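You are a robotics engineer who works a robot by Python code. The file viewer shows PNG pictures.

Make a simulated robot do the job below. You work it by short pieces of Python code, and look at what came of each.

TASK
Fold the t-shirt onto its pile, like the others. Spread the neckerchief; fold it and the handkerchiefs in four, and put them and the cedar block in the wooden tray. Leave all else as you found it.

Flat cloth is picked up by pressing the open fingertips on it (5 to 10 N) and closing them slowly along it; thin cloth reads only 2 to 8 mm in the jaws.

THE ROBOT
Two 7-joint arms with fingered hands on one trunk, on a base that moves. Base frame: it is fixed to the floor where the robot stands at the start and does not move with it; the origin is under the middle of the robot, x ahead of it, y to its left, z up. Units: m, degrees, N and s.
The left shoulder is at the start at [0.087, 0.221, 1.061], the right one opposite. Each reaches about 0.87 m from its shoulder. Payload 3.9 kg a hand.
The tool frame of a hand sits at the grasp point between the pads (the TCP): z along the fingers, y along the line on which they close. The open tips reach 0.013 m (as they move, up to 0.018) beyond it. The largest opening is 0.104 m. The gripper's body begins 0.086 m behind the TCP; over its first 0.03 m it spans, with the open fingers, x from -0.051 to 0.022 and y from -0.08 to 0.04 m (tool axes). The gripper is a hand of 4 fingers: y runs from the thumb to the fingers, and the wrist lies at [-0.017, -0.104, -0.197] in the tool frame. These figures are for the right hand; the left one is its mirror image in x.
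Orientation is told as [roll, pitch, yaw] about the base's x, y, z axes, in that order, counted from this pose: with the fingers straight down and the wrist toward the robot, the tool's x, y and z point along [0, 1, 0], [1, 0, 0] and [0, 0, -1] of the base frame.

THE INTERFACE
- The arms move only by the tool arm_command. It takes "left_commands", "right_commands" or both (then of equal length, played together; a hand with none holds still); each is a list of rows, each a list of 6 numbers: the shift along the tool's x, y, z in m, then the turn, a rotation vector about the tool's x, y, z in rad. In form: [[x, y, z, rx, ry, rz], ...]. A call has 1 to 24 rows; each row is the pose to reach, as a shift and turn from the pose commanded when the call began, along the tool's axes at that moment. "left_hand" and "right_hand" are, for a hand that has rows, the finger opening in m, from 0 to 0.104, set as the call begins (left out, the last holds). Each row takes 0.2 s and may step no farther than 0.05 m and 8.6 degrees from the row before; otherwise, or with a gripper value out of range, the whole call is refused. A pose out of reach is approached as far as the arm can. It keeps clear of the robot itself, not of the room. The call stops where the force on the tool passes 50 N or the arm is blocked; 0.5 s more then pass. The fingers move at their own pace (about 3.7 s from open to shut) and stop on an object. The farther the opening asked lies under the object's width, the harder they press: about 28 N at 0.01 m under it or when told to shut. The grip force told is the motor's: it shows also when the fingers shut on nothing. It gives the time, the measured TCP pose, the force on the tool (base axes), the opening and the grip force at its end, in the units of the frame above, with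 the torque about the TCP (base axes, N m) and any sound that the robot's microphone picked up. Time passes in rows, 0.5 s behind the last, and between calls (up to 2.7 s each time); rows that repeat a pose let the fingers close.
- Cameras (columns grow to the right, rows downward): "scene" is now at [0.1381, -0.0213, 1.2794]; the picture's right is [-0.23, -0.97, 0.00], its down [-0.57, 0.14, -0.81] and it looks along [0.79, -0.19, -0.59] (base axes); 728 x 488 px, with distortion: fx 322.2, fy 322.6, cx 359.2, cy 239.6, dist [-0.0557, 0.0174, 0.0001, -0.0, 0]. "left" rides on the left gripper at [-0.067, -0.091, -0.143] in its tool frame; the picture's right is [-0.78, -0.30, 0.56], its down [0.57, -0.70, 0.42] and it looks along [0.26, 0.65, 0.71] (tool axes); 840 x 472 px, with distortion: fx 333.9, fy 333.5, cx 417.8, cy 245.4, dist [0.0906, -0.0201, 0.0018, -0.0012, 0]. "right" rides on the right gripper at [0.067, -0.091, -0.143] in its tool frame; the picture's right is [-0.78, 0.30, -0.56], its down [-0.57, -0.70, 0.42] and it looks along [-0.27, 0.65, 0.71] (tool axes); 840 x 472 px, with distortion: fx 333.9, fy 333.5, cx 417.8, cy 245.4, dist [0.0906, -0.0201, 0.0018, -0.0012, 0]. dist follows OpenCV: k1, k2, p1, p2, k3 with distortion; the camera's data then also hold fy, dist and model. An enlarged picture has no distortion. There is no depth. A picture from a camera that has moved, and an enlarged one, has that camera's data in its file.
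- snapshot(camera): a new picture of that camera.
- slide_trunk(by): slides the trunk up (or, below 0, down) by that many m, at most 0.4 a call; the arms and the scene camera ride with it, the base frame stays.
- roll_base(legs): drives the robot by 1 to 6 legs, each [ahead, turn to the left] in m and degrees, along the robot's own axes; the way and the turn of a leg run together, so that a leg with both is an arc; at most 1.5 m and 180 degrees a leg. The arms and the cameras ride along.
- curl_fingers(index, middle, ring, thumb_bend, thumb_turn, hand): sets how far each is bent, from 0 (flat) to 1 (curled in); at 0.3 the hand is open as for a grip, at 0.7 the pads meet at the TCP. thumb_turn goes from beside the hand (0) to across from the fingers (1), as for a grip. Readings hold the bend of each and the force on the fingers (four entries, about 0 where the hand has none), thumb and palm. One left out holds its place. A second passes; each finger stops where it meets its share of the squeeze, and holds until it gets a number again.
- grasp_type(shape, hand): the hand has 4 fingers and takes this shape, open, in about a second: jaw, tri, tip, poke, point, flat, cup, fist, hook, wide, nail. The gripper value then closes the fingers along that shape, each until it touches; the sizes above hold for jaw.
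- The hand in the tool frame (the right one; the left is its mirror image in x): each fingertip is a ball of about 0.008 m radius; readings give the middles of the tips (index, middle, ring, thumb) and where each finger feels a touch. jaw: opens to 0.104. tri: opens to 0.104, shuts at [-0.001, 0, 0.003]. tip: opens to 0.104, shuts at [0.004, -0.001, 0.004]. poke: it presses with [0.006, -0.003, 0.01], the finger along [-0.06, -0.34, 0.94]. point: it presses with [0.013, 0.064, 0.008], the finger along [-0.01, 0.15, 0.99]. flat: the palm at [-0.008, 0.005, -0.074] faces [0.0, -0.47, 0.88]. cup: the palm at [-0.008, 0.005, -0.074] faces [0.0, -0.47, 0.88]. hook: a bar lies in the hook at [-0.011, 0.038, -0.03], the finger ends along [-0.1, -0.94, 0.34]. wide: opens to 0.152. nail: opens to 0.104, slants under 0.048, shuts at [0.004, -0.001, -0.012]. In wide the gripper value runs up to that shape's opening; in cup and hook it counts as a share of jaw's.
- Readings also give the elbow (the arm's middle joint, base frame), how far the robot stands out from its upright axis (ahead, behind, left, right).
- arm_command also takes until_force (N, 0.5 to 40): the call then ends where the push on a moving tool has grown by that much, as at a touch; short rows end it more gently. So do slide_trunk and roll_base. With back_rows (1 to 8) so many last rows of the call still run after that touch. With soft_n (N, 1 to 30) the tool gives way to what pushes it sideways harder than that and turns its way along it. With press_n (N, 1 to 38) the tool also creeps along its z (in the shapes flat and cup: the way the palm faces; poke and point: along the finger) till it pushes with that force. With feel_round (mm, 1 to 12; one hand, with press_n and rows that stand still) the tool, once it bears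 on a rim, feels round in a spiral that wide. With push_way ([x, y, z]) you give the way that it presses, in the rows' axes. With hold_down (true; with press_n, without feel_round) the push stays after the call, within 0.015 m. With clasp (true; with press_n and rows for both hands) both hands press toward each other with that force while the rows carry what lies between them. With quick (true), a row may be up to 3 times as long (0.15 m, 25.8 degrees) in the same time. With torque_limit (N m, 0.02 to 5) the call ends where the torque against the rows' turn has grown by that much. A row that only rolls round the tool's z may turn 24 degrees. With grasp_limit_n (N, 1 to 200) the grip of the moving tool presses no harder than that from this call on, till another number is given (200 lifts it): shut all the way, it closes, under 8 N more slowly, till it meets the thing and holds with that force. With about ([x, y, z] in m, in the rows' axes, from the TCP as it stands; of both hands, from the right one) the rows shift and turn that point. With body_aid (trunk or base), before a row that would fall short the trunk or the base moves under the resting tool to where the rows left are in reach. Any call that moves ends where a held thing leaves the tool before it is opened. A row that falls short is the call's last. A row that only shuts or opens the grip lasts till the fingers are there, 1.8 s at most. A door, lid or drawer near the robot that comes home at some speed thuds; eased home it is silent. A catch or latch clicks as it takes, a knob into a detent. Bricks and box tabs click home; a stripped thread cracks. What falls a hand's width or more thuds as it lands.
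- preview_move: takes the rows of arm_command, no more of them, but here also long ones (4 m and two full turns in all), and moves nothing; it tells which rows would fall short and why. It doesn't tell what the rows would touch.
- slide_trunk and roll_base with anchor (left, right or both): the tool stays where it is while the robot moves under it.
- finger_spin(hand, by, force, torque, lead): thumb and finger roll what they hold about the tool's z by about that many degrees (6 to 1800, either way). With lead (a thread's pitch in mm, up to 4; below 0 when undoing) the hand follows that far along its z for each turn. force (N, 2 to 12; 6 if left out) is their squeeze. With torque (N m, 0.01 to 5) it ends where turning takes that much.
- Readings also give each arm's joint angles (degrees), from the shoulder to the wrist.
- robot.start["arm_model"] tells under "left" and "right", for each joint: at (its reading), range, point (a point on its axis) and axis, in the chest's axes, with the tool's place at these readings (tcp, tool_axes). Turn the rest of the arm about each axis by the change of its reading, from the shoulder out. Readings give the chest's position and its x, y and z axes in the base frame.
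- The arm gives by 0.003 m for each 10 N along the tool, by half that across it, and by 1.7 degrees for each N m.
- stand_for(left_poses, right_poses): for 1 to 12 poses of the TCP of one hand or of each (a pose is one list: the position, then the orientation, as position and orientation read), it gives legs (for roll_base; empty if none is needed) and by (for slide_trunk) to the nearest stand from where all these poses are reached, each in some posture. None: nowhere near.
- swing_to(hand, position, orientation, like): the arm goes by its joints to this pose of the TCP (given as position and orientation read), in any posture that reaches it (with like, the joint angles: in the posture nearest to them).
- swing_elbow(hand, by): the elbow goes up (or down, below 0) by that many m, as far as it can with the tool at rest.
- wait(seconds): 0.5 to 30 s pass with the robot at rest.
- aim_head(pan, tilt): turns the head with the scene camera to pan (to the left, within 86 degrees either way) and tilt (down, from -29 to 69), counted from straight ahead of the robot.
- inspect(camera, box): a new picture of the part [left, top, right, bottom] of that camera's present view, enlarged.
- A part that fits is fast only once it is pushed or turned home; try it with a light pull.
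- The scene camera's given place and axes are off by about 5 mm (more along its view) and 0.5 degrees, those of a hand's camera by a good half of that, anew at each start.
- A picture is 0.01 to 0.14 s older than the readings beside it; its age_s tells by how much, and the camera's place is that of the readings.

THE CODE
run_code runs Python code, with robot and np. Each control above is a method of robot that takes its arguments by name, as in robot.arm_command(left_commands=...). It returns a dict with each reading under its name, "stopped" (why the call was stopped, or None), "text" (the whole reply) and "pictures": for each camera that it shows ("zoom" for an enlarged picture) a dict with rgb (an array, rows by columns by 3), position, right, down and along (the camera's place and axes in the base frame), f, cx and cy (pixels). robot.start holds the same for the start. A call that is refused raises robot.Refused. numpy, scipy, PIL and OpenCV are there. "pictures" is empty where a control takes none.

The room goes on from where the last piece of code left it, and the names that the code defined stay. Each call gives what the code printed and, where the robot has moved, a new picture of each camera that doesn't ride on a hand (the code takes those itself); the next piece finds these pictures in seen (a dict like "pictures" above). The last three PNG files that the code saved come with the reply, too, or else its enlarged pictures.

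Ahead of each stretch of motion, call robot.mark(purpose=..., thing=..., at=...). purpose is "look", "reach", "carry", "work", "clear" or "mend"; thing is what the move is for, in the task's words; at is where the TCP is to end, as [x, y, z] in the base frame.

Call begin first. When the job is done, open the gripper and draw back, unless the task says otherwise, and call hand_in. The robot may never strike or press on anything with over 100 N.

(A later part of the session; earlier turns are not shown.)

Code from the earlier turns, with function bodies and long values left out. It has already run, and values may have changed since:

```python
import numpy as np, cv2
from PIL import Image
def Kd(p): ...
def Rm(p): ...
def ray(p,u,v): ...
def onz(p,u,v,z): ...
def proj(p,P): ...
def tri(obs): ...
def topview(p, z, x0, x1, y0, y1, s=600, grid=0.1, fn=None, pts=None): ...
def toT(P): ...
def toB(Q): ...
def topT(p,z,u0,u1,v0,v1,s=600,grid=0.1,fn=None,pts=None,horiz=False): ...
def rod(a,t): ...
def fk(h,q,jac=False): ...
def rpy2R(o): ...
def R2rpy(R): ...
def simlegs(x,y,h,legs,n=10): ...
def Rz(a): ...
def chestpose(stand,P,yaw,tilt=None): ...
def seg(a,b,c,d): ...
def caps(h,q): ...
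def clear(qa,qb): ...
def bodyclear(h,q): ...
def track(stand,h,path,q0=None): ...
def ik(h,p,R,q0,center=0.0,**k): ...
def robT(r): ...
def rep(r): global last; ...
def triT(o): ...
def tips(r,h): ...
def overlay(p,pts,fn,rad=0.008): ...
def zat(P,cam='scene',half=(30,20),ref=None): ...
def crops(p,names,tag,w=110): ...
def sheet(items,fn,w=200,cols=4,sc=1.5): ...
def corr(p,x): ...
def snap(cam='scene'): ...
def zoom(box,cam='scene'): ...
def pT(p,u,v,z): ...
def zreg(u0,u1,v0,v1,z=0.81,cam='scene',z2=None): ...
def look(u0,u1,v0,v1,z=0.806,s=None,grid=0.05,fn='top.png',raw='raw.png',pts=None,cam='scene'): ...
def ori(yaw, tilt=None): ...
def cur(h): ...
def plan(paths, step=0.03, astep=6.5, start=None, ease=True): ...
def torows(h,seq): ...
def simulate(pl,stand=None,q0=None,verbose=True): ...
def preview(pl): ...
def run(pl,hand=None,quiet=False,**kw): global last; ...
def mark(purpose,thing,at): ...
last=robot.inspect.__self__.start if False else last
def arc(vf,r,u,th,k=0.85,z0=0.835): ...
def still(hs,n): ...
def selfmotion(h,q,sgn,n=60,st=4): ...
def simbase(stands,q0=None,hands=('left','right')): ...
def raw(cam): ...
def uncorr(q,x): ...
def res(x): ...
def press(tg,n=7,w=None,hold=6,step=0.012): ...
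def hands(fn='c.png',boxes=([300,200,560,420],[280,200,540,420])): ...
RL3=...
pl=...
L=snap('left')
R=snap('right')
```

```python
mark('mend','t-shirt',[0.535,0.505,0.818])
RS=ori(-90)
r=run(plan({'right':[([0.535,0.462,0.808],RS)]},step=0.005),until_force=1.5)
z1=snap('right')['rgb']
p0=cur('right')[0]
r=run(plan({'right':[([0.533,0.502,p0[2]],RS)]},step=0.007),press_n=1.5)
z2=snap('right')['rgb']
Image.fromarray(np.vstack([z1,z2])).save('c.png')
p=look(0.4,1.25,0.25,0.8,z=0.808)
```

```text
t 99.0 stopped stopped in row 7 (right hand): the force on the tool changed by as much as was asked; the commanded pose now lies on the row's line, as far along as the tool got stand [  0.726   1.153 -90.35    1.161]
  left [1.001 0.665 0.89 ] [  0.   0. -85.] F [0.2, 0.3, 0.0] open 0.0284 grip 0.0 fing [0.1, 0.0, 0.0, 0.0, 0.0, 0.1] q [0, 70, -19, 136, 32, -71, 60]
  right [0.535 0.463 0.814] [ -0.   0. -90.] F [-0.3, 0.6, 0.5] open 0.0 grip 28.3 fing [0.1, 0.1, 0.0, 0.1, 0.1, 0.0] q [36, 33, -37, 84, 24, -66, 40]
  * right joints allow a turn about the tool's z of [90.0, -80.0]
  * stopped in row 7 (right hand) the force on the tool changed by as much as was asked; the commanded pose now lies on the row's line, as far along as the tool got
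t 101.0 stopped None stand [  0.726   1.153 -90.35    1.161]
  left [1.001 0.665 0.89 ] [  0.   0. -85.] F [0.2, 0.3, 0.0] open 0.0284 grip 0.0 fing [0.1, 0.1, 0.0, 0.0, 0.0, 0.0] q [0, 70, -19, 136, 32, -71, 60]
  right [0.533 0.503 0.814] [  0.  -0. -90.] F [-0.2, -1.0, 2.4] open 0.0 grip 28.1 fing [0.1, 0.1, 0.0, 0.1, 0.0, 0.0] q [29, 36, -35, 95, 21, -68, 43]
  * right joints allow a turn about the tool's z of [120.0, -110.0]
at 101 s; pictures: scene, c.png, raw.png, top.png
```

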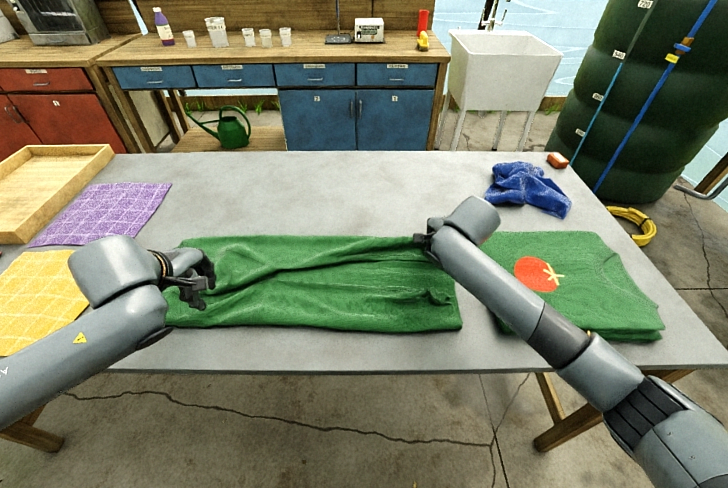

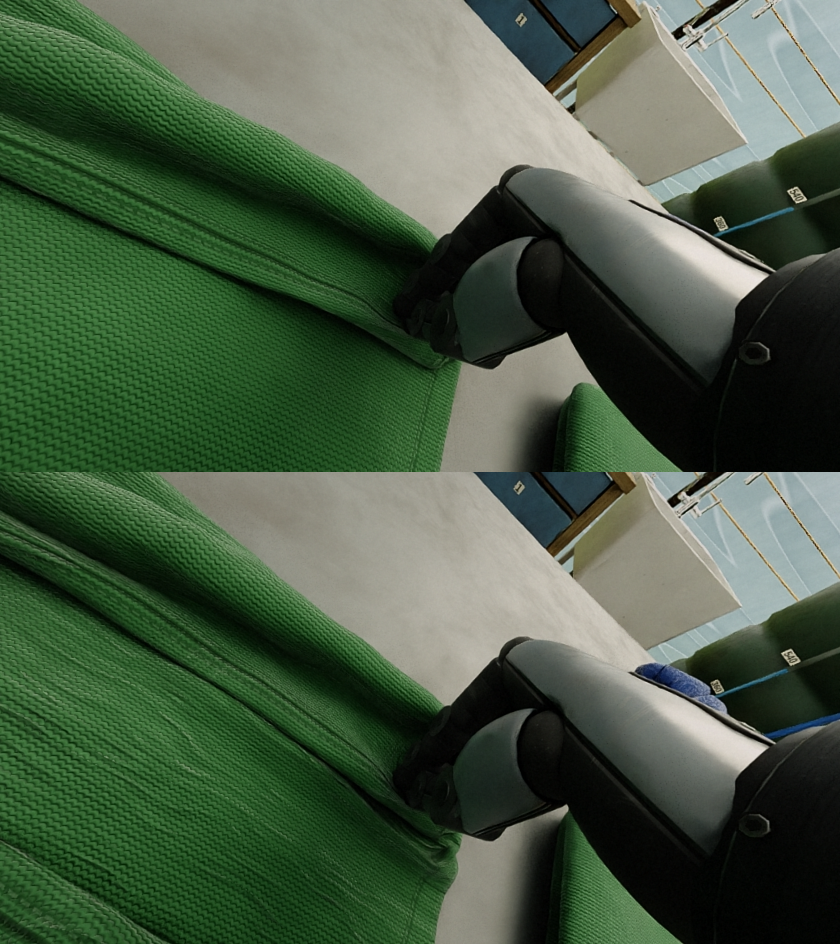

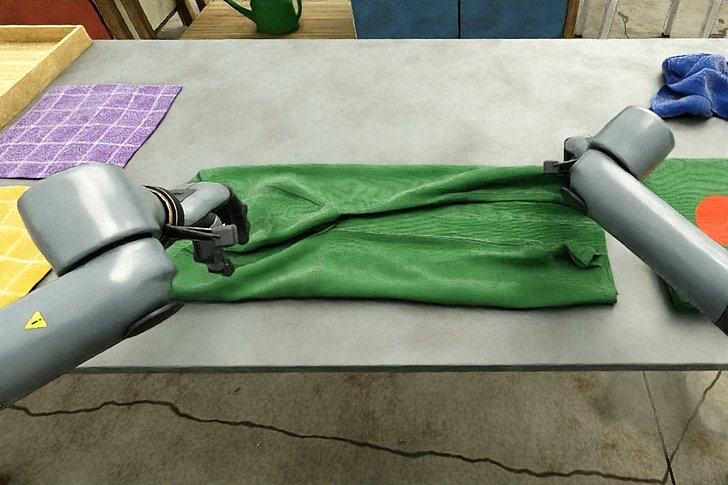

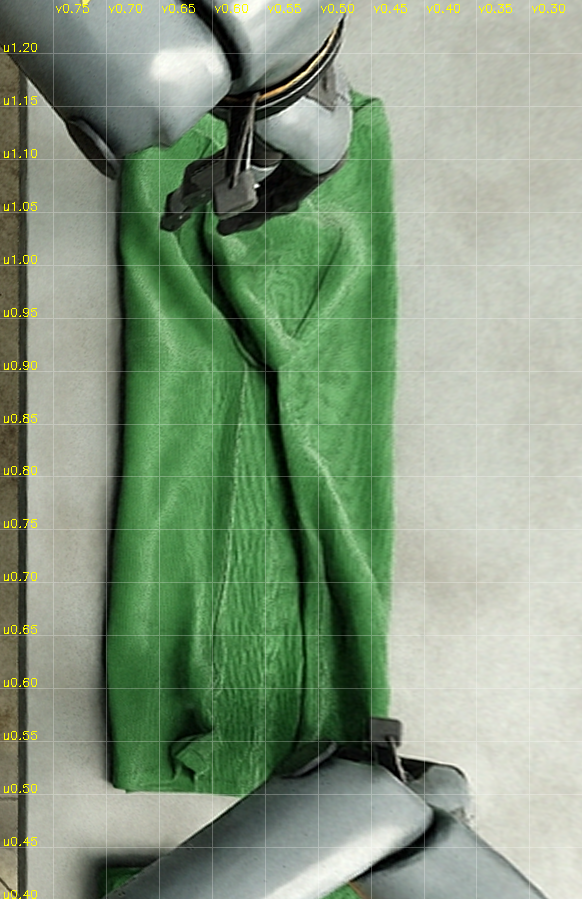

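```python
import itertools,time
SEEDS=[np.array(s,float) for s in([30,55,-30,100,55,-70,20],[60,40,-60,70,60,-60,20],[10,45,-15,110,10,-70,60],[70,50,-70,80,110,-70,-30])]
def regular(q): return q[1]<100 and q[5]<-8 and q[0]>-45
def ikbest(h,p,R,seeds=SEEDS[:2]):
    best=None
    for s in seeds:
        q,e,a=ik(h,p,R,s);E=e+0.003*a+(0 if regular(q) else 0.05)
        if best is None or E<best[1]: best=(q,E)
        if E<0.002: break
    return best
def quick(h,p,R):
    sx=1 if h=='right' else -1
    w=p+R@np.array([-0.017*sx,-0.104,-0.197]);d=np.linalg.norm(w-[0.08,-0.222*sx,0.005])
    return 0.335<d<0.625
def toC(stand,p,R): return Rz(-stand[2])@(np.array(p,float)-[stand[0],stand[1],stand[3]]),Rz(-stand[2])@R
def feas(stand,poses):
    # poses: list of dict hand->(p,R)
    C=[{h:toC(stand,*w[h]) for h in w} for w in poses]
    if not all(quick(h,*c[h]) for c in C for h in c): return None
    m=9
    for c in C:
        q={}
        for h in c:
            q[h],E=ikbest(h,*c[h])
            if E>0.003: return None
            m=min(m,bodyclear(h,q[h]))
        if len(q)==2: m=min(m,clear(q['left'],q['right']))
        if m<0.01: return None
    return m
def standok(u,v,mn=0.235):
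    du=max(0-u,u-1.93,0);dv=max(-0.015-v,v-0.778,0)
    return np.hypot(du,dv)>=mn and min(np.hypot(u-a,v-b) for a in(0.04,1.89) for b in(0.02,0.74))>0.33
def search(poses,us,vs,hs,cz=(1.17,),top=8):
    out=[]
    for u,v,h,z in itertools.product(us,vs,hs,cz):
        if not standok(u,v): continue
        m=feas((u,v,h,z),poses)
        if m is not None: out.append((round(m,3),round(u,2),round(v,2),h,z))
    out.sort(reverse=True);return out
t0=time.time()
def pair(u,z,yN,yF,tilt,near='left',vN=0.68,vF=0.48):
    far='right' if near=='left' else 'left'
    return {near:(np.array([u,vN,z]),ori(yN,[0,-tilt,0])),far:(np.array([u,vF,z]),ori(yF,[0,-tilt,0]))}
for nm,(yN,yF,near) in dict(A=(0,0,'left'),B=(-25,0,'left'),C=(-180,-180,'right'),D=(-160,-180,'right')).items():
    o=search([pair(0.17,0.86,yN,yF,30,near),pair(0.12,0.86,yN,yF,10,near),pair(0.40,1.10,yN,yF,5,near)],np.arange(-0.4,0.75,0.08),np.arange(0.94,1.4,0.08),range(-150,-9,20))
    print(nm,len(o),o[:8],round(time.time()-t0))
```

```text
A 2 [(np.float64(0.016), np.float64(0.0), np.float64(1.1), -50, 1.17), (np.float64(0.016), np.float64(-0.24), np.float64(0.94), -10, 1.17)] 0
B 4 [(np.float64(0.062), np.float64(-0.08), np.float64(1.1), -30, 1.17), (np.float64(0.045), np.float64(-0.24), np.float64(0.94), -10, 1.17), (np.float64(0.038), np.float64(-0.16), np.float64(1.02), -10, 1.17), (np.float64(0.018), np.float64(0.16), np.float64(1.1), -70, 1.17)] 1
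C 10 [(np.float64(0.016), np.float64(0.64), np.float64(1.02), -150, 1.17), (np.float64(0.016), np.float64(0.56), np.float64(1.1), -150, 1.17), (np.float64(0.016), np.float64(0.56), np.float64(1.02), -150, 1.17), (np.float64(0.016), np.float64(0.48), np.float64(1.1), -130, 1.17), (np.float64(0.016), np.float64(0.48), np.float64(1.1), -150, 1.17), (np.float64(0.016), np.float64(0.48), np.float64(1.02), -130, 1.17), (np.float64(0.016), np.float64(0.4), np.float64(1.1), -130, 1.17), (np.float64(0.016), np.float64(0.4), np.float64(1.02), -110, 1.17)] 2
D 11 [(np.float64(0.053), np.float64(0.64), np.float64(1.02), -150, 1.17), (np.float64(0.053), np.float64(0.56), np.float64(1.1), -150, 1.17), (np.float64(0.053), np.float64(0.56), np.float64(1.02), -150, 1.17), (np.float64(0.053), np.float64(0.48), np.float64(1.1), -130, 1.17), (np.float64(0.053), np.float64(0.4), np.float64(1.1), -130, 1.17), (np.float64(0.049), np.float64(0.48), np.float64(1.02), -130, 1.17), (np.float64(0.038), np.float64(0.48), np.float64(1.1), -150, 1.17), (np.float64(0.032), np.float64(0.32), np.float64(1.1), -110, 1.17)] 3
at 101 s; pictures: none, as the robot has not moved
```

```python
RES={}
for nm,(yN,yF,near) in dict(B=(-30,-10,'left'),D=(-150,-170,'right')).items():
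    hs=range(-100,-9,10) if near=='left' else range(-170,-79,10)
    top=pair(0.43,1.09,yN,yF,5,near,vF=0.47)
    e=search([pair(0.17,0.86,yN,yF,28,near),pair(0.12,0.86,yN,yF,10,near),top],np.arange(-0.3,0.8,0.05),np.arange(0.97,1.35,0.05),hs,cz=(1.18,))
    s=search([pair(0.745,0.815,yN,yF,0,near,vN=0.66,vF=0.46),pair(0.60,0.97,yN,yF,0,near,vN=0.67,vF=0.465),top],np.arange(0.1,1.2,0.05),np.arange(0.97,1.35,0.05),hs,cz=(1.18,))
    RES[nm]=(e,s);f=lambda L:[tuple(float(x) for x in a) for a in L]
    print(nm,len(e),len(s));print(' end',f(e[:25]));print(' start',f(s[:40]))
    prs=[]
    for a in s:
        for b in e:
            d=np.array(b[1:3])-a[1:3];hm=np.radians((a[3]+b[3])/2);side=-np.sin(hm)*d[0]+np.cos(hm)*d[1];ah=np.cos(hm)*d[0]+np.sin(hm)*d[1]
            if abs(side)<0.02: prs.append((min(a[0],b[0]),round(float(ah),2),b[3]-a[3],f([a])[0][1:4],f([b])[0][1:4]))
    prs.sort(key=lambda x:-x[0]+0.03*abs(x[1]));print(len(prs));[print('  ',x) for x in prs[:12]]
```

```text
B 20 34
 end [(0.061, -0.0, 1.12, -50.0, 1.18), (0.061, -0.05, 1.12, -40.0, 1.18), (0.061, -0.1, 1.12, -30.0, 1.18), (0.061, -0.1, 1.07, -30.0, 1.18), (0.061, -0.15, 1.07, -20.0, 1.18), (0.061, -0.2, 1.02, -20.0, 1.18), (0.061, -0.25, 0.97, -20.0, 1.18), (0.06, 0.05, 1.07, -50.0, 1.18), (0.06, -0.0, 1.07, -40.0, 1.18), (0.054, -0.0, 1.12, -40.0, 1.18), (0.054, -0.1, 1.07, -20.0, 1.18), (0.051, 0.1, 1.07, -70.0, 1.18), (0.05, 0.1, 1.07, -60.0, 1.18), (0.048, 0.05, 1.12, -50.0, 1.18), (0.043, -0.2, 0.97, -20.0, 1.18), (0.041, -0.15, 1.02, -20.0, 1.18), (0.038, 0.1, 1.12, -60.0, 1.18), (0.037, 0.15, 1.07, -70.0, 1.18), (0.033, -0.15, 1.02, -10.0, 1.18), (0.024, 0.15, 1.12, -70.0, 1.18)]
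 start [(0.061, 0.45, 1.07, -70.0, 1.18), (0.061, 0.4, 1.07, -60.0, 1.18), (0.061, 0.35, 1.12, -40.0, 1.18), (0.061, 0.35, 1.07, -50.0, 1.18), (0.061, 0.3, 1.07, -40.0, 1.18), (0.061, 0.25, 1.07, -30.0, 1.18), (0.059, 0.4, 1.12, -50.0, 1.18), (0.058, 0.3, 1.12, -30.0, 1.18), (0.058, 0.25, 1.02, -40.0, 1.18), (0.051, 0.45, 1.07, -60.0, 1.18), (0.049, 0.3, 1.02, -50.0, 1.18), (0.047, 0.45, 1.12, -60.0, 1.18), (0.046, 0.4, 1.07, -50.0, 1.18), (0.045, 0.5, 1.07, -80.0, 1.18), (0.045, 0.25, 1.07, -20.0, 1.18), (0.044, 0.45, 1.12, -50.0, 1.18), (0.041, 0.3, 1.07, -30.0, 1.18), (0.04, 0.35, 1.07, -40.0, 1.18), (0.04, 0.25, 1.02, -30.0, 1.18), (0.038, 0.4, 1.17, -40.0, 1.18), (0.038, 0.4, 1.12, -40.0, 1.18), (0.034, 0.4, 1.02, -60.0, 1.18), (0.032, 0.5, 1.12, -60.0, 1.18), (0.032, 0.5, 1.12, -70.0, 1.18), (0.03, 0.35, 1.12, -30.0, 1.18), (0.03, 0.3, 1.02, -40.0, 1.18), (0.029, 0.45, 1.17, -50.0, 1.18), (0.028, 0.35, 1.02, -50.0, 1.18), (0.019, 0.45, 1.07, -50.0, 1.18), (0.018, 0.5, 1.07, -60.0, 1.18), (0.013, 0.55, 1.12, -70.0, 1.18), (0.013, 0.5, 1.12, -50.0, 1.18), (0.011, 0.55, 1.12, -60.0, 1.18), (0.011, 0.4, 1.07, -40.0, 1.18)]
1
   (np.float64(0.024), -0.14, -40, (0.25, 1.02, -30.0), (0.15, 1.12, -70.0))
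D 58 22
 end [(0.061, 0.7, 1.02, -160.0, 1.18), (0.061, 0.65, 1.07, -160.0, 1.18), (0.061, 0.65, 1.02, -150.0, 1.18), (0.061, 0.65, 1.02, -160.0, 1.18), (0.061, 0.6, 1.07, -150.0, 1.18), (0.061, 0.6, 1.02, -140.0, 1.18), (0.061, 0.55, 1.12, -150.0, 1.18), (0.061, 0.55, 1.07, -140.0, 1.18), (0.061, 0.55, 1.02, -130.0, 1.18), (0.061, 0.5, 1.12, -140.0, 1.18), (0.061, 0.5, 1.07, -130.0, 1.18), (0.061, 0.45, 1.12, -130.0, 1.18), (0.061, 0.45, 1.07, -120.0, 1.18), (0.061, 0.4, 1.07, -110.0, 1.18), (0.061, 0.4, 1.07, -120.0, 1.18), (0.06, 0.6, 1.07, -160.0, 1.18), (0.059, 0.5, 1.02, -120.0, 1.18), (0.055, 0.45, 1.07, -130.0, 1.18), (0.054, 0.6, 1.02, -150.0, 1.18), (0.053, 0.55, 1.07, -150.0, 1.18), (0.052, 0.5, 1.07, -140.0, 1.18), (0.051, 0.45, 1.12, -140.0, 1.18), (0.049, 0.4, 1.12, -120.0, 1.18), (0.049, 0.35, 1.07, -110.0, 1.18), (0.047, 0.65, 1.02, -170.0, 1.18)]
 start [(0.061, 1.0, 1.02, -150.0, 1.18), (0.061, 1.0, 1.02, -160.0, 1.18), (0.061, 0.95, 1.07, -150.0, 1.18), (0.061, 0.95, 1.02, -140.0, 1.18), (0.061, 0.9, 1.07, -140.0, 1.18), (0.061, 0.9, 1.02, -140.0, 1.18), (0.061, 0.85, 1.12, -140.0, 1.18), (0.061, 0.85, 1.07, -130.0, 1.18), (0.061, 0.85, 1.07, -140.0, 1.18), (0.061, 0.85, 1.02, -130.0, 1.18), (0.061, 0.8, 1.12, -130.0, 1.18), (0.061, 0.8, 1.07, -120.0, 1.18), (0.061, 0.8, 1.07, -130.0, 1.18), (0.061, 0.75, 1.07, -120.0, 1.18), (0.061, 0.75, 1.07, -130.0, 1.18), (0.058, 0.7, 1.07, -120.0, 1.18), (0.052, 0.75, 1.12, -120.0, 1.18), (0.052, 0.7, 1.07, -110.0, 1.18), (0.047, 0.8, 1.02, -130.0, 1.18), (0.04, 0.65, 1.07, -110.0, 1.18), (0.033, 0.75, 1.02, -130.0, 1.18), (0.027, 0.65, 1.12, -110.0, 1.18)]
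34
   (np.float64(0.061), 0.07, -40, (0.75, 1.07, -120.0), (0.7, 1.02, -160.0))
   (np.float64(0.061), 0.07, -30, (0.75, 1.07, -130.0), (0.7, 1.02, -160.0))
   (np.float64(0.061), 0.11, -30, (0.8, 1.07, -130.0), (0.7, 1.02, -160.0))
   (np.float64(0.061), 0.11, -30, (0.75, 1.07, -130.0), (0.65, 1.02, -160.0))
   (np.float64(0.058), 0.07, -30, (0.7, 1.07, -120.0), (0.65, 1.02, -150.0))
   (np.float64(0.058), 0.07, -40, (0.7, 1.07, -120.0), (0.65, 1.02, -160.0))
   (np.float64(0.061), 0.18, -20, (0.85, 1.12, -140.0), (0.7, 1.02, -160.0))
   (np.float64(0.061), 0.18, -20, (0.8, 1.12, -130.0), (0.65, 1.02, -150.0))
   (np.float64(0.061), 0.18, -30, (0.8, 1.12, -130.0), (0.65, 1.02, -160.0))
   (np.float64(0.061), 0.22, -20, (0.85, 1.12, -140.0), (0.65, 1.02, -160.0))
   (np.float64(0.052), 0.07, -40, (0.7, 1.07, -110.0), (0.65, 1.02, -150.0))
   (np.float64(0.052), 0.07, -50, (0.7, 1.07, -110.0), (0.65, 1.02, -160.0))
at 101 s; pictures: none, as the robot has not moved
```

```python
yN,yF=-150,-170
ps=[pair(0.535,0.815,yN,yF,0,'right',0.667,0.465),pair(0.45,0.93,yN,yF,0,'right',0.67,0.47),pair(0.28,1.02,yN,yF,0,'right',0.68,0.48),pair(0.14,0.85,yN,yF,0,'right',0.68,0.48)]
o=search(ps,np.arange(0.5,0.85,0.03),np.arange(1.0,1.2,0.025),range(-155,-109,5),cz=(1.162,))
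for h in range(-155,-109,5): print(h,[(float(a[1]),float(a[2])) for a in o if a[3]==h and a[0]>0.04])
```

```text
-155 [(0.71, 1.07)]
-150 [(0.71, 1.02)]
-145 [(0.65, 1.1)]
-140 [(0.65, 1.07), (0.65, 1.05), (0.62, 1.1), (0.59, 1.1), (0.68, 1.02)]
-135 [(0.62, 1.07), (0.62, 1.05), (0.59, 1.1), (0.59, 1.07), (0.56, 1.1), (0.56, 1.07), (0.59, 1.05), (0.65, 1.02), (0.62, 1.02)]
-130 [(0.59, 1.07), (0.59, 1.05), (0.56, 1.1), (0.56, 1.07), (0.53, 1.07), (0.56, 1.05), (0.62, 1.02), (0.53, 1.05), (0.59, 1.02)]
-125 [(0.59, 1.05), (0.56, 1.07), (0.56, 1.05), (0.53, 1.07), (0.53, 1.05), (0.5, 1.07), (0.53, 1.1), (0.5, 1.05), (0.59, 1.02), (0.56, 1.02), (0.53, 1.02)]
-120 [(0.56, 1.05), (0.53, 1.07), (0.53, 1.05), (0.5, 1.05), (0.5, 1.07), (0.5, 1.1), (0.5, 1.02)]
-115 [(0.5, 1.05), (0.53, 1.05), (0.5, 1.07)]
-110 []
at 101 s; pictures: none, as the robot has not moved
```

```python
def carryback(stand,p,R,now=None):
    # the pose that, riding with the base to 'stand', becomes (p,R)
    now=robT(last) if now is None else now
    pc,Rc=toC(stand,p,R);return Rz(now[2])@pc+np.array([now[0],now[1],now[3]]),Rz(now[2])@Rc
SH=np.array([0.625,1.06,-137.3,1.161])
RN=ori(-152);RF=ori(-170)
gl=carryback(SH,[0.535,0.46,0.885],RF);gr=carryback(SH,[0.535,0.67,0.885],RN);print(gl[0],gr[0])
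mark('reach','t-shirt',[0.535,0.667,0.815])
pl=plan({'left':[([1.03,0.66,0.895],ori(-93)),([1.07,0.66,0.89],ori(-110)),gl],'right':[([0.54,0.507,0.86],RS),([0.72,0.68,0.90],ori(-97)),gr]},step=[0.02,0.04,0.035])
Q,E,c,b=simulate(pl);r=preview(pl)
```

```text
[1.1027677  0.67805404 0.8853    ] [0.94930846 0.82140767 0.8853    ]
left err mm [0, 0, 0, 0, 0, 0, 0, 0, 0, 0, 0, 0, 0, 0, 0, 0, 0, 0] q end [-17, 72, 10, 122, 80, -58, -12]
right err mm [0, 0, 0, 0, 0, 0, 0, 0, 0, 0, 0, 0, 0, 0, 0, 0, 0, 0] q end [116, -4, -97, 104, 78, -84, 148]
arm clearance 0.067 body 0.068
preview: every row is in reach
left fingertips at the last pose, as now bent (base frame): [[1.834, 0.113, 0.881], [1.847, 0.098, 0.881], [1.86, 0.083, 0.885], [1.874, 0.135, 0.882]]
right fingertips at the last pose, as now bent (base frame): [[1.756, 0.296, 0.883], [1.74, 0.305, 0.882], [1.726, 0.316, 0.886], [1.75, 0.305, 0.885]]
at 101 s; pictures: scene
```

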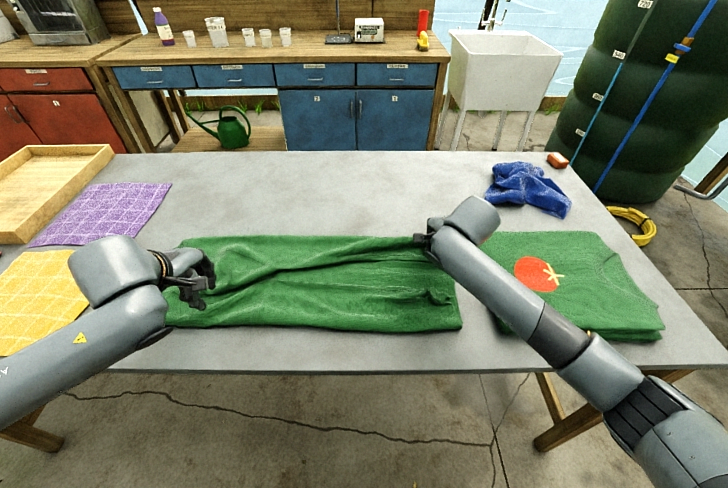

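```python
r=run(pl,hand=0.052)
p=look(0.05,1.25,0.35,0.8,z=0.806,s=900)
```

```text
t 106.3 stopped None stand [  0.726   1.153 -90.25    1.161]
  left [1.104 0.678 0.885] [   0.   -0. -123.] F [0.0, 0.3, 0.1] open 0.05 grip 0.1 fing [0.0, 0.0, 0.1, 0.1, 0.0, 0.0] q [-21, 82, 10, 122, 86, -48, -11]
  right [0.95  0.822 0.885] [  -0.    0. -105.] F [0.1, 0.6, -0.4] open 0.0493 grip 0.1 fing [0.0, 0.0, 0.1, 0.0, 0.0, 0.1] q [101, -4, -92, 103, 66, -97, 144]
  * left joints allow a turn about the tool's z of [180.0, -60.0]
  * right joints allow a turn about the tool's z of [10.0, -110.0]
at 106 s; pictures: scene, raw.png, top.png
```

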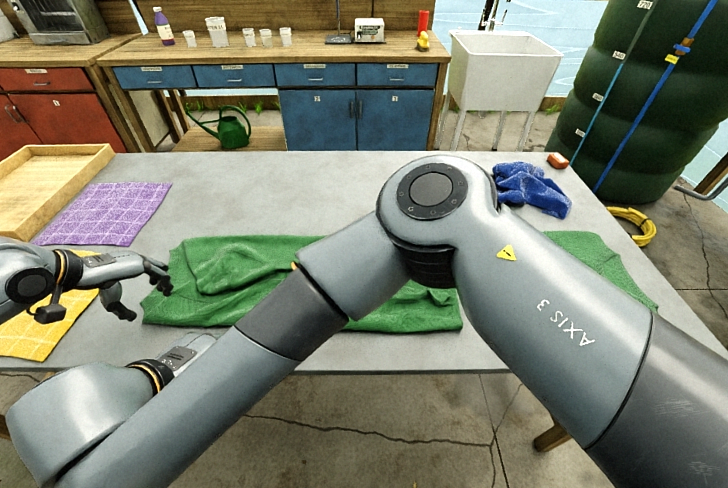

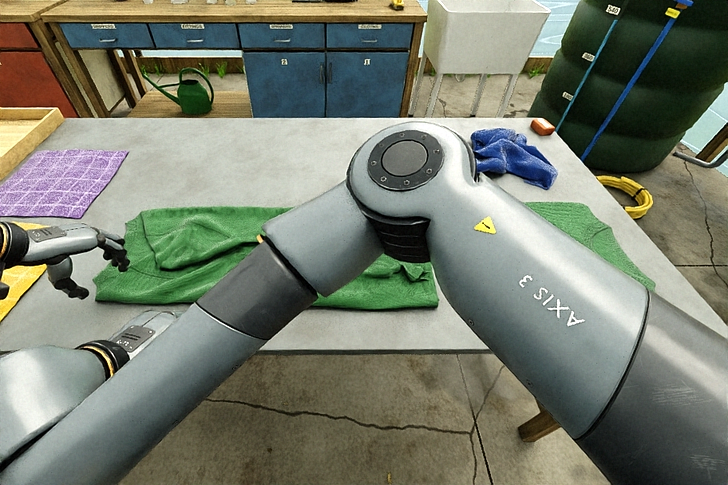

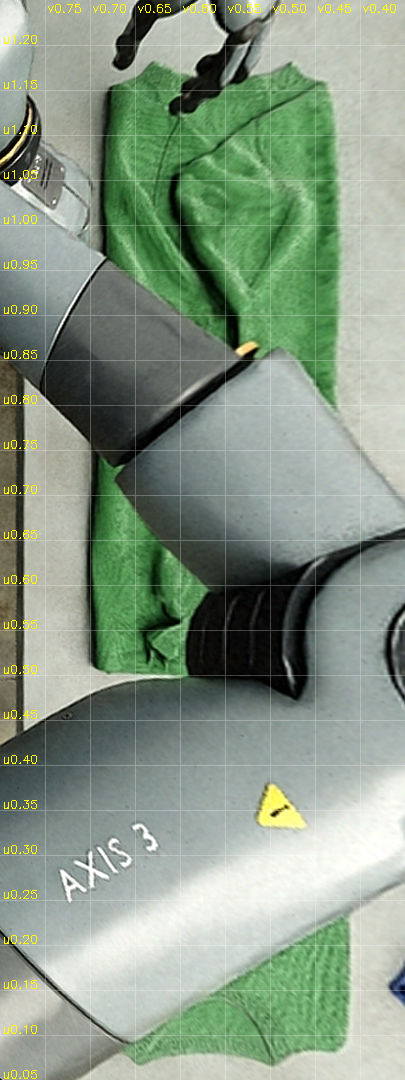

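```python
s0=robT(last);d=SH[:2]-s0[:2];hd=np.degrees(np.arctan2(d[1],d[0]));print(hd,np.hypot(*d))
r=robot.roll_base(legs=[[0,float(hd-s0[2])],[float(np.hypot(*d)),0]]);rep(r)
r=robot.aim_head(pan=25,tilt=52)
L=snap('left');R=snap('right')
Image.fromarray(np.vstack([L['rgb'],R['rgb']])).save('c.png')
a=topT(L,0.808,0.38,0.68,0.38,0.76,s=1400,grid=0.05);b=topT(R,0.808,0.38,0.68,0.38,0.76,s=1400,grid=0.05)
Image.fromarray(np.hstack([a,b])).save('top.png')
```

```text
-137.16678172566694 0.13738590274272452
t 110.2 stopped None stand [   0.621    1.059 -137.15     1.161]
  left [0.532 0.456 0.884] [   0.   -0. -170.] F [0.2, 0.0, 0.0] open 0.05 grip 0.2 fing [0.0, 0.0, 0.0, 0.0, 0.0, 0.0] q [-21, 82, 10, 122, 85, -48, -11]
  right [0.532 0.666 0.885] [  -0.    0. -152.] F [0.0, 0.1, -0.8] open 0.0493 grip 0.0 fing [0.0, 0.0, 0.1, 0.0, 0.1, 0.1] q [101, -4, -92, 103, 66, -97, 144]
at 112 s; pictures: scene, c.png, top.png
```

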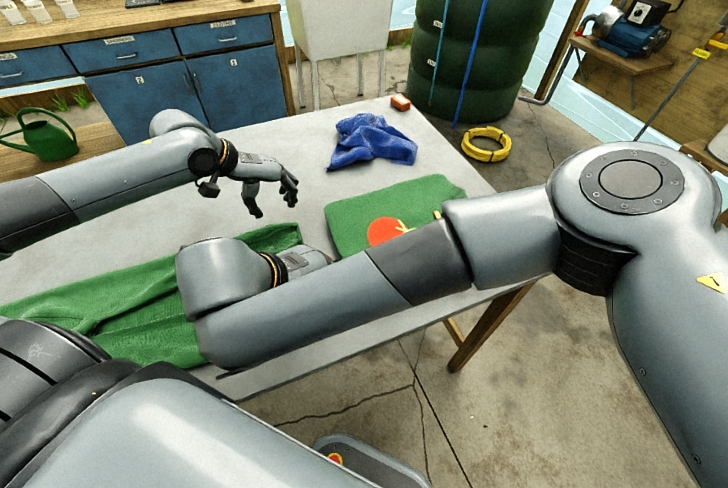

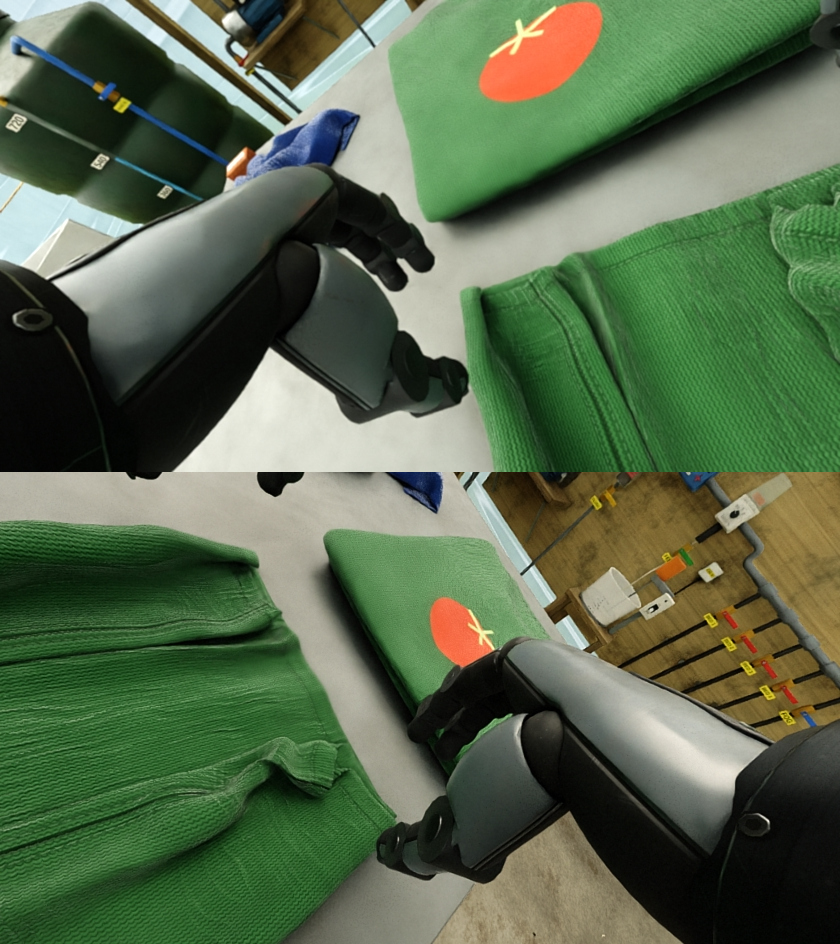

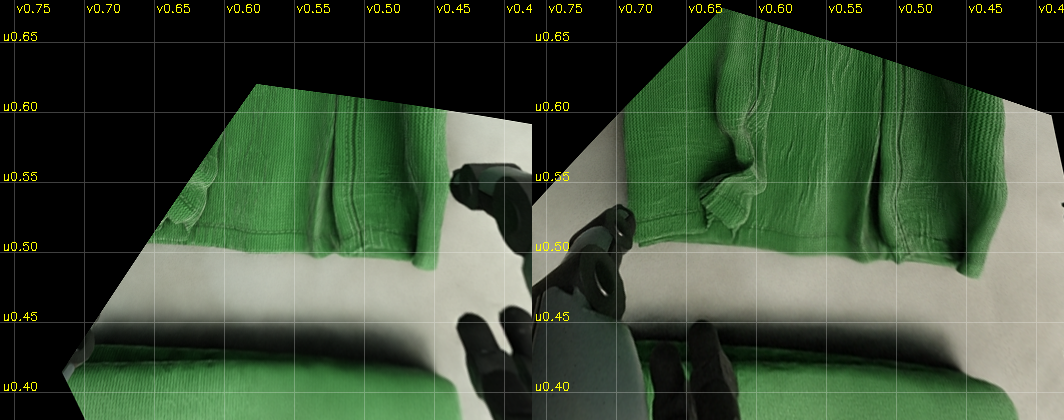

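```python
mark('reach','t-shirt',[0.541,0.657,0.815])
pl=plan({'left':[([0.535,0.472,0.85],RF),([0.535,0.474,0.824],RF)],'right':[([0.54,0.659,0.85],RN),([0.541,0.657,0.822],RN)]},step=[0.018,0.01])
simulate(pl)
r=run(pl,quiet=True)
r=robot.arm_command(**still(['left','right'],6),press_n=7);rep(r)
hands('b.png')
```

```text
left err mm [0, 0, 0, 0, 0] q end [-18, 66, 3, 122, 71, -53, -14]
right err mm [0, 0, 0, 0, 0] q end [100, -11, -101, 94, 65, -89, 146]
arm clearance 0.044 body 0.072
t 114.6 stopped None stand [   0.621    1.059 -137.15     1.16 ]
  left [0.535 0.475 0.816] [   0.   -1. -170.] F [0.8, -0.9, 6.4] open 0.0515 grip 0.0 fing [0.0, 0.0, 0.0, 0.0, 0.0, 0.0] q [-20, 77, -2, 122, 75, -42, -10]
  right [0.542 0.658 0.816] [   0.    0. -152.] F [-1.4, 1.4, 7.1] open 0.0522 grip 0.0 fing [0.0, 0.1, 0.0, 0.1, 0.1, 0.0] q [91, -11, -99, 93, 58, -95, 143]
  * left_mean force [0.33, 0.05, 3.15]
  * right_mean force [-0.44, 0.66, 3.33]
  * left joints allow a turn about the tool's z of [180.0, -30.0]
  * right joints allow a turn about the tool's z of [0.0, -140.0]
at 115 s; pictures: scene, b.png
```

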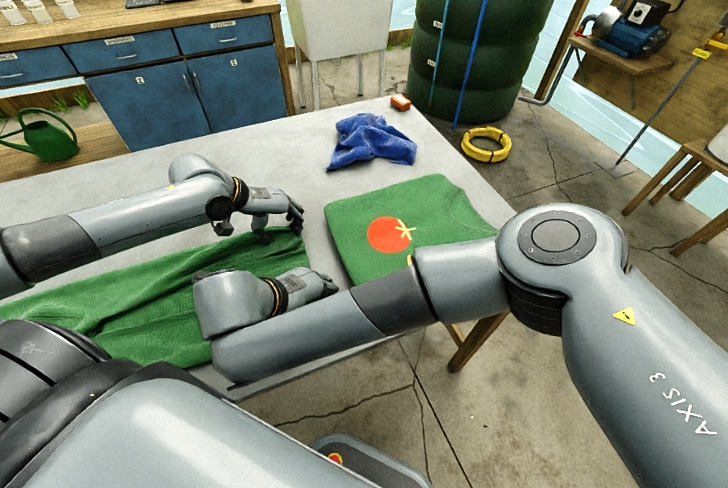

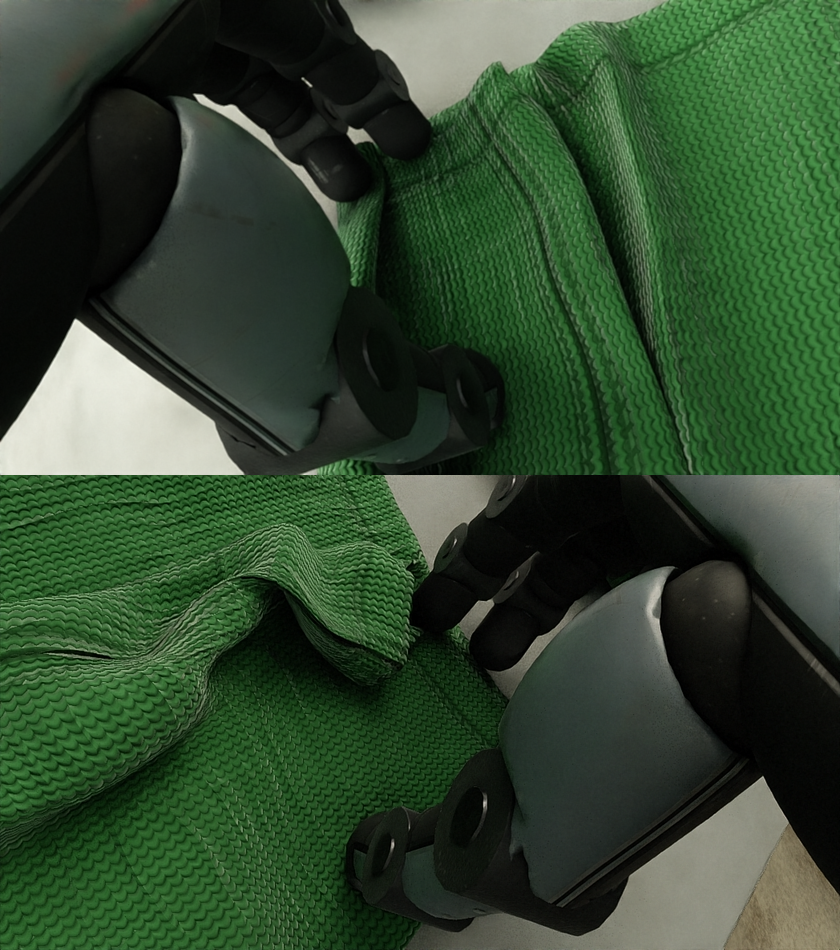

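```python
mark('carry','t-shirt',[0.52,0.665,0.88])
r=robot.arm_command(**still(['left','right'],10),left_hand=0.0,right_hand=0.0,press_n=7);rep(r)
hands('b.png')
pl=plan({'left':[([0.533,0.474,0.84],RF),([0.51,0.475,0.885],RF)],'right':[([0.538,0.66,0.84],RN),([0.515,0.668,0.885],RN)]},step=0.016)
r=run(pl);print(r['left_fingertips'],r['right_fingertips'])
L=snap('left');R=snap('right')
Image.fromarray(np.vstack([L['rgb'],R['rgb']])).save('c.png')
```

```text
t 119.6 stopped None stand [   0.621    1.059 -137.15     1.16 ]
  left [0.535 0.475 0.817] [   0.   -0. -170.] F [1.3, -0.2, 6.9] open 0.0 grip 28.3 fing [0.1, 0.1, 0.0, 0.0, 0.0, 0.0] q [-19, 77, -2, 122, 75, -42, -10]
  right [0.542 0.658 0.817] [   0.    0. -152.] F [1.2, 0.7, 6.1] open 0.0 grip 28.4 fing [0.0, 0.1, 0.1, 0.0, 0.1, 0.0] q [91, -11, -99, 93, 58, -95, 143]
  * left_mean force [0.95, -0.23, 7.17]
  * right_mean force [1.18, 0.89, 6.94]
  * left joints allow a turn about the tool's z of [180.0, -30.0]
  * right joints allow a turn about the tool's z of [0.0, -140.0]
t 121.1 stopped None stand [   0.621    1.059 -137.15     1.162]
  left [0.51  0.475 0.88 ] [  -0.    0. -170.] F [0.8, 0.2, -0.4] open 0.0 grip 27.5 fing [0.0, 0.0, 0.0, 0.0, 0.1, 0.0] q [-16, 82, 4, 125, 80, -48, -5]
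  right [0.514 0.667 0.882] [   0.   -0. -152.] F [-0.1, 0.2, -0.8] open 0.0 grip 27.8 fing [0.0, 0.0, 0.1, 0.0, 0.1, 0.0] q [98, -1, -93, 104, 63, -98, 143]
  * left joints allow a turn about the tool's z of [180.0, -40.0]
  * right joints allow a turn about the tool's z of [20.0, -120.0]
[[-0.0073, 0.0024, 0.0036], [0.0112, 0.0036, 0.0048], [0.0292, 0.0, 0.0009], [0.0018, -0.0155, 0.003]] [[0.0068, 0.0037, 0.0043], [-0.0108, 0.0039, 0.0046], [-0.0293, 0.0018, 0.0006], [-0.0003, -0.0132, 0.0035]]
at 122 s; pictures: scene, b.png, c.png
```

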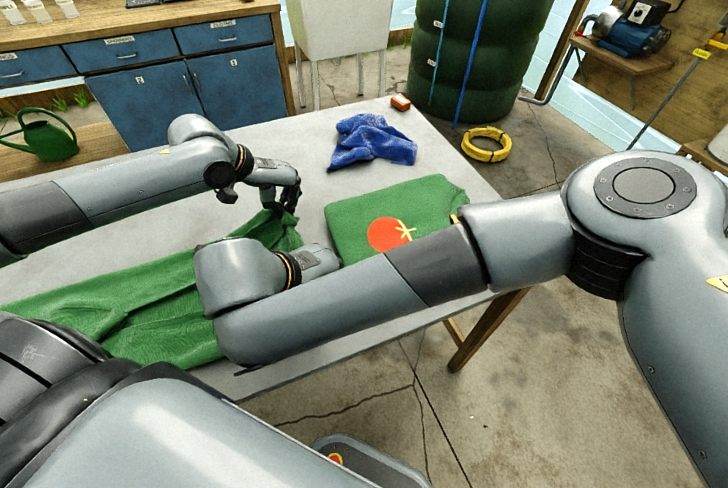

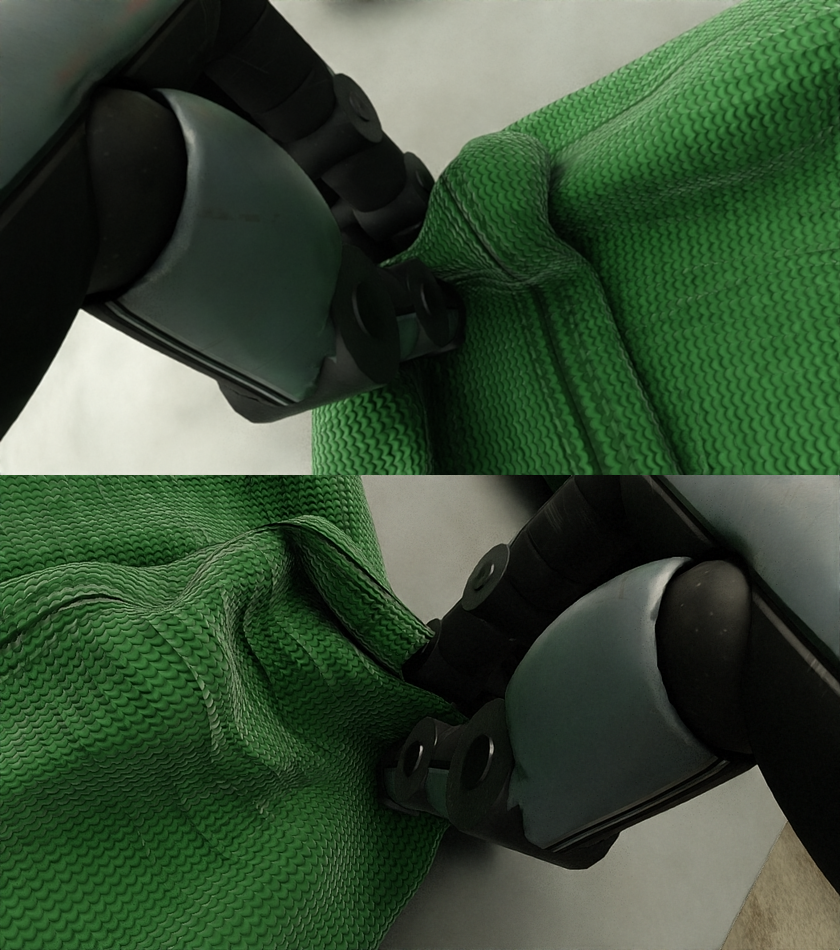

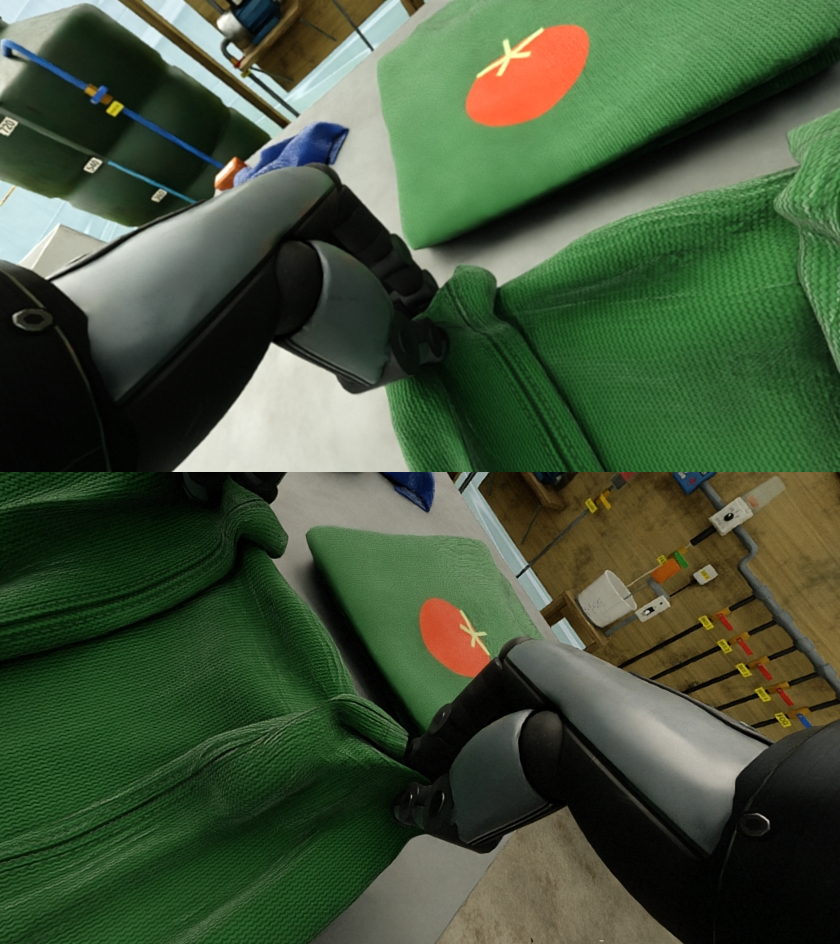

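```python
mark('carry','t-shirt',[0.30,0.69,1.01])
pl=plan({'left':[([0.44,0.472,0.95],RF),([0.30,0.472,1.015],RF)],'right':[([0.44,0.684,0.95],RN),([0.30,0.692,1.015],RN)]},step=0.025)
simulate(pl);r=preview(pl)
if 'every row' in r['text']:
    r=run(pl);print(r['left_fingertips'],r['right_fingertips'])
    L=snap('left');R=snap('right')
    Image.fromarray(np.vstack([L['rgb'],R['rgb']])).save('c.png')
    Image.fromarray(zoom([60,60,560,395])['rgb']).save('raw.png')
```

```text
left err mm [0, 0, 0, 0, 0, 0, 0, 0, 0, 0, 0] q end [59, 73, -49, 106, 81, -60, 14]
right err mm [0, 0, 0, 0, 0, 0, 0, 0, 0, 0, 0] q end [114, 42, -96, 124, 74, -82, 122]
arm clearance 0.057 body 0.081
preview: every row is in reach
left fingertips at the last pose, as now bent (base frame): [[1.028, 0.161, 1.011], [1.024, 0.143, 1.01], [1.025, 0.125, 1.014], [1.043, 0.15, 1.012]]
right fingertips at the last pose, as now bent (base frame): [[1.089, 0.356, 1.01], [1.085, 0.373, 1.009], [1.083, 0.392, 1.013], [1.105, 0.366, 1.01]]
t 124.5 stopped None stand [   0.621    1.059 -137.15     1.161]
  left [0.297 0.473 1.015] [   0.    0. -170.] F [1.2, 3.6, -1.0] open 0.0 grip 27.9 fing [0.1, 0.0, 0.0, 0.1, 0.1, 0.0] q [47, 62, -31, 105, 72, -73, 11]
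  right [0.298 0.691 1.014] [   0.    0. -152.] F [-1.1, -3.3, -0.6] open 0.0 grip 28.8 fing [0.0, 0.0, 0.1, 0.0, 0.1, 0.1] q [99, 41, -84, 123, 66, -93, 118]
  * left joints allow a turn about the tool's z of [100.0, -180.0]
  * right joints allow a turn about the tool's z of [70.0, -270.0]
[[-0.0073, 0.0024, 0.0036], [0.0112, 0.0036, 0.0048], [0.0292, 0.0, 0.0009], [0.0018, -0.0155, 0.003]] [[0.0068, 0.0037, 0.0043], [-0.0108, 0.0039, 0.0046], [-0.0293, 0.0018, 0.0006], [-0.0012, -0.0142, 0.0032]]
at 126 s; pictures: scene, c.png, raw.png
```

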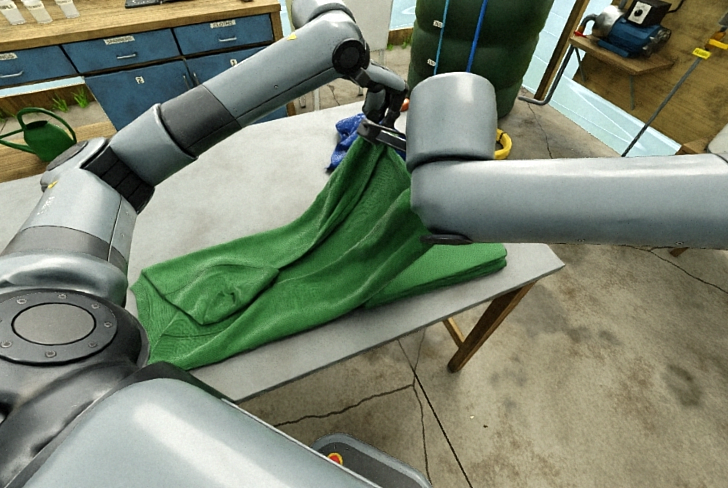

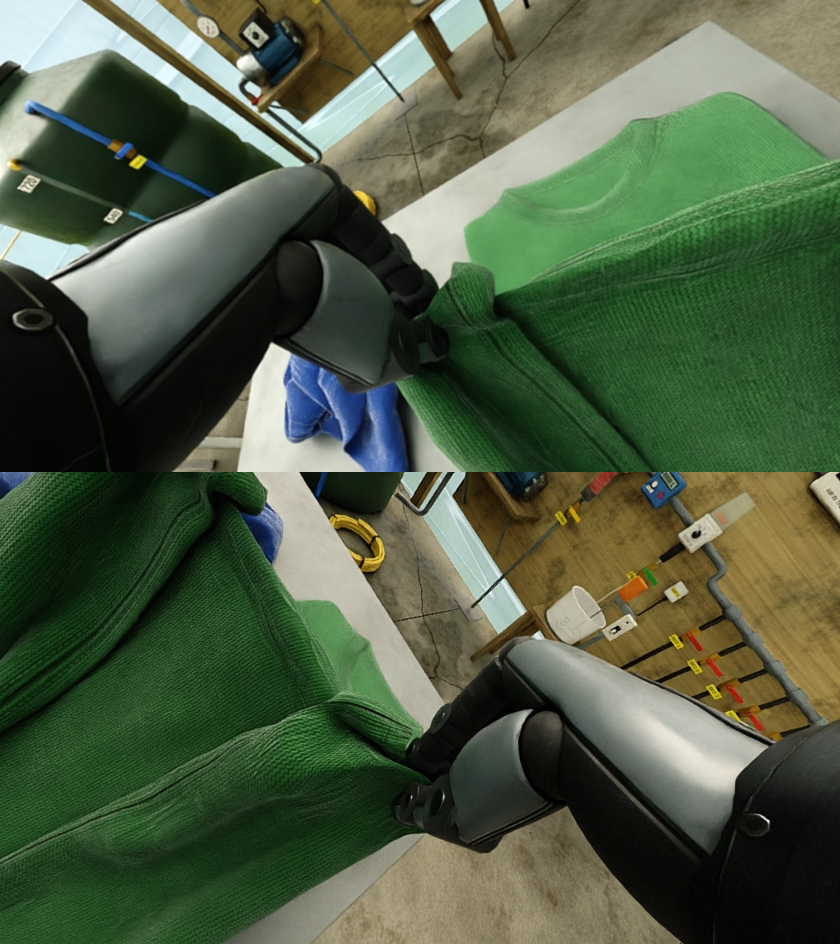

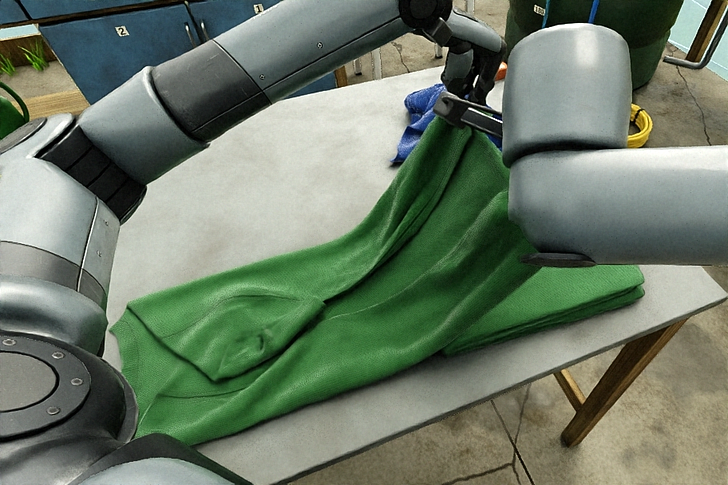

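```python
mark('carry','t-shirt',[0.178,0.684,0.86])
pl=plan({'left':[([0.225,0.478,0.985],RF),([0.19,0.477,0.92],RF),([0.178,0.476,0.862],RF)],'right':[([0.225,0.688,0.985],RN),([0.19,0.686,0.92],RN),([0.178,0.684,0.862],RN)]},step=[0.022,0.02,0.014])
simulate(pl);r=preview(pl)
if 'every row' in r['text']:
    r=run(pl)
    L=snap('left');R=snap('right')
    Image.fromarray(np.vstack([L['rgb'],R['rgb']])).save('c.png')
    p=look(0.03,0.9,0.35,0.8,z=0.82,s=1000)
```

```text
left err mm [0, 0, 0, 0, 0, 0, 0, 0, 0, 0, 0, 0] q end [59, 43, -58, 77, 65, -51, 11]
right err mm [0, 0, 0, 0, 0, 0, 0, 0, 0, 0, 0, 0] q end [73, 43, -88, 109, 39, -81, 106]
arm clearance 0.065 body 0.189
preview: every row is in reach
left fingertips at the last pose, as now bent (base frame): [[0.913, 0.198, 0.859], [0.909, 0.18, 0.858], [0.911, 0.162, 0.862], [0.929, 0.187, 0.86]]
right fingertips at the last pose, as now bent (base frame): [[0.972, 0.383, 0.858], [0.968, 0.401, 0.857], [0.967, 0.42, 0.861], [0.988, 0.395, 0.858]]
t 129.9 stopped None stand [   0.621    1.059 -137.15     1.161]
  left [0.18  0.474 0.863] [  -0.   -0. -170.] F [0.9, 1.5, 0.3] open 0.0 grip 27.8 fing [0.0, 0.0, 0.0, 0.0, 0.0, 0.0] q [52, 38, -46, 76, 58, -57, 7]
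  right [0.18  0.684 0.862] [  -0.   -0. -152.] F [-0.1, -1.1, -0.2] open 0.0 grip 28.0 fing [0.0, 0.1, 0.0, 0.0, 0.1, 0.1] q [84, 44, -98, 110, 44, -75, 112]
  * left joints allow a turn about the tool's z of [40.0, -70.0]
  * right joints allow a turn about the tool's z of [90.0, -70.0]
at 130 s; pictures: scene, c.png, raw.png, top.png
```

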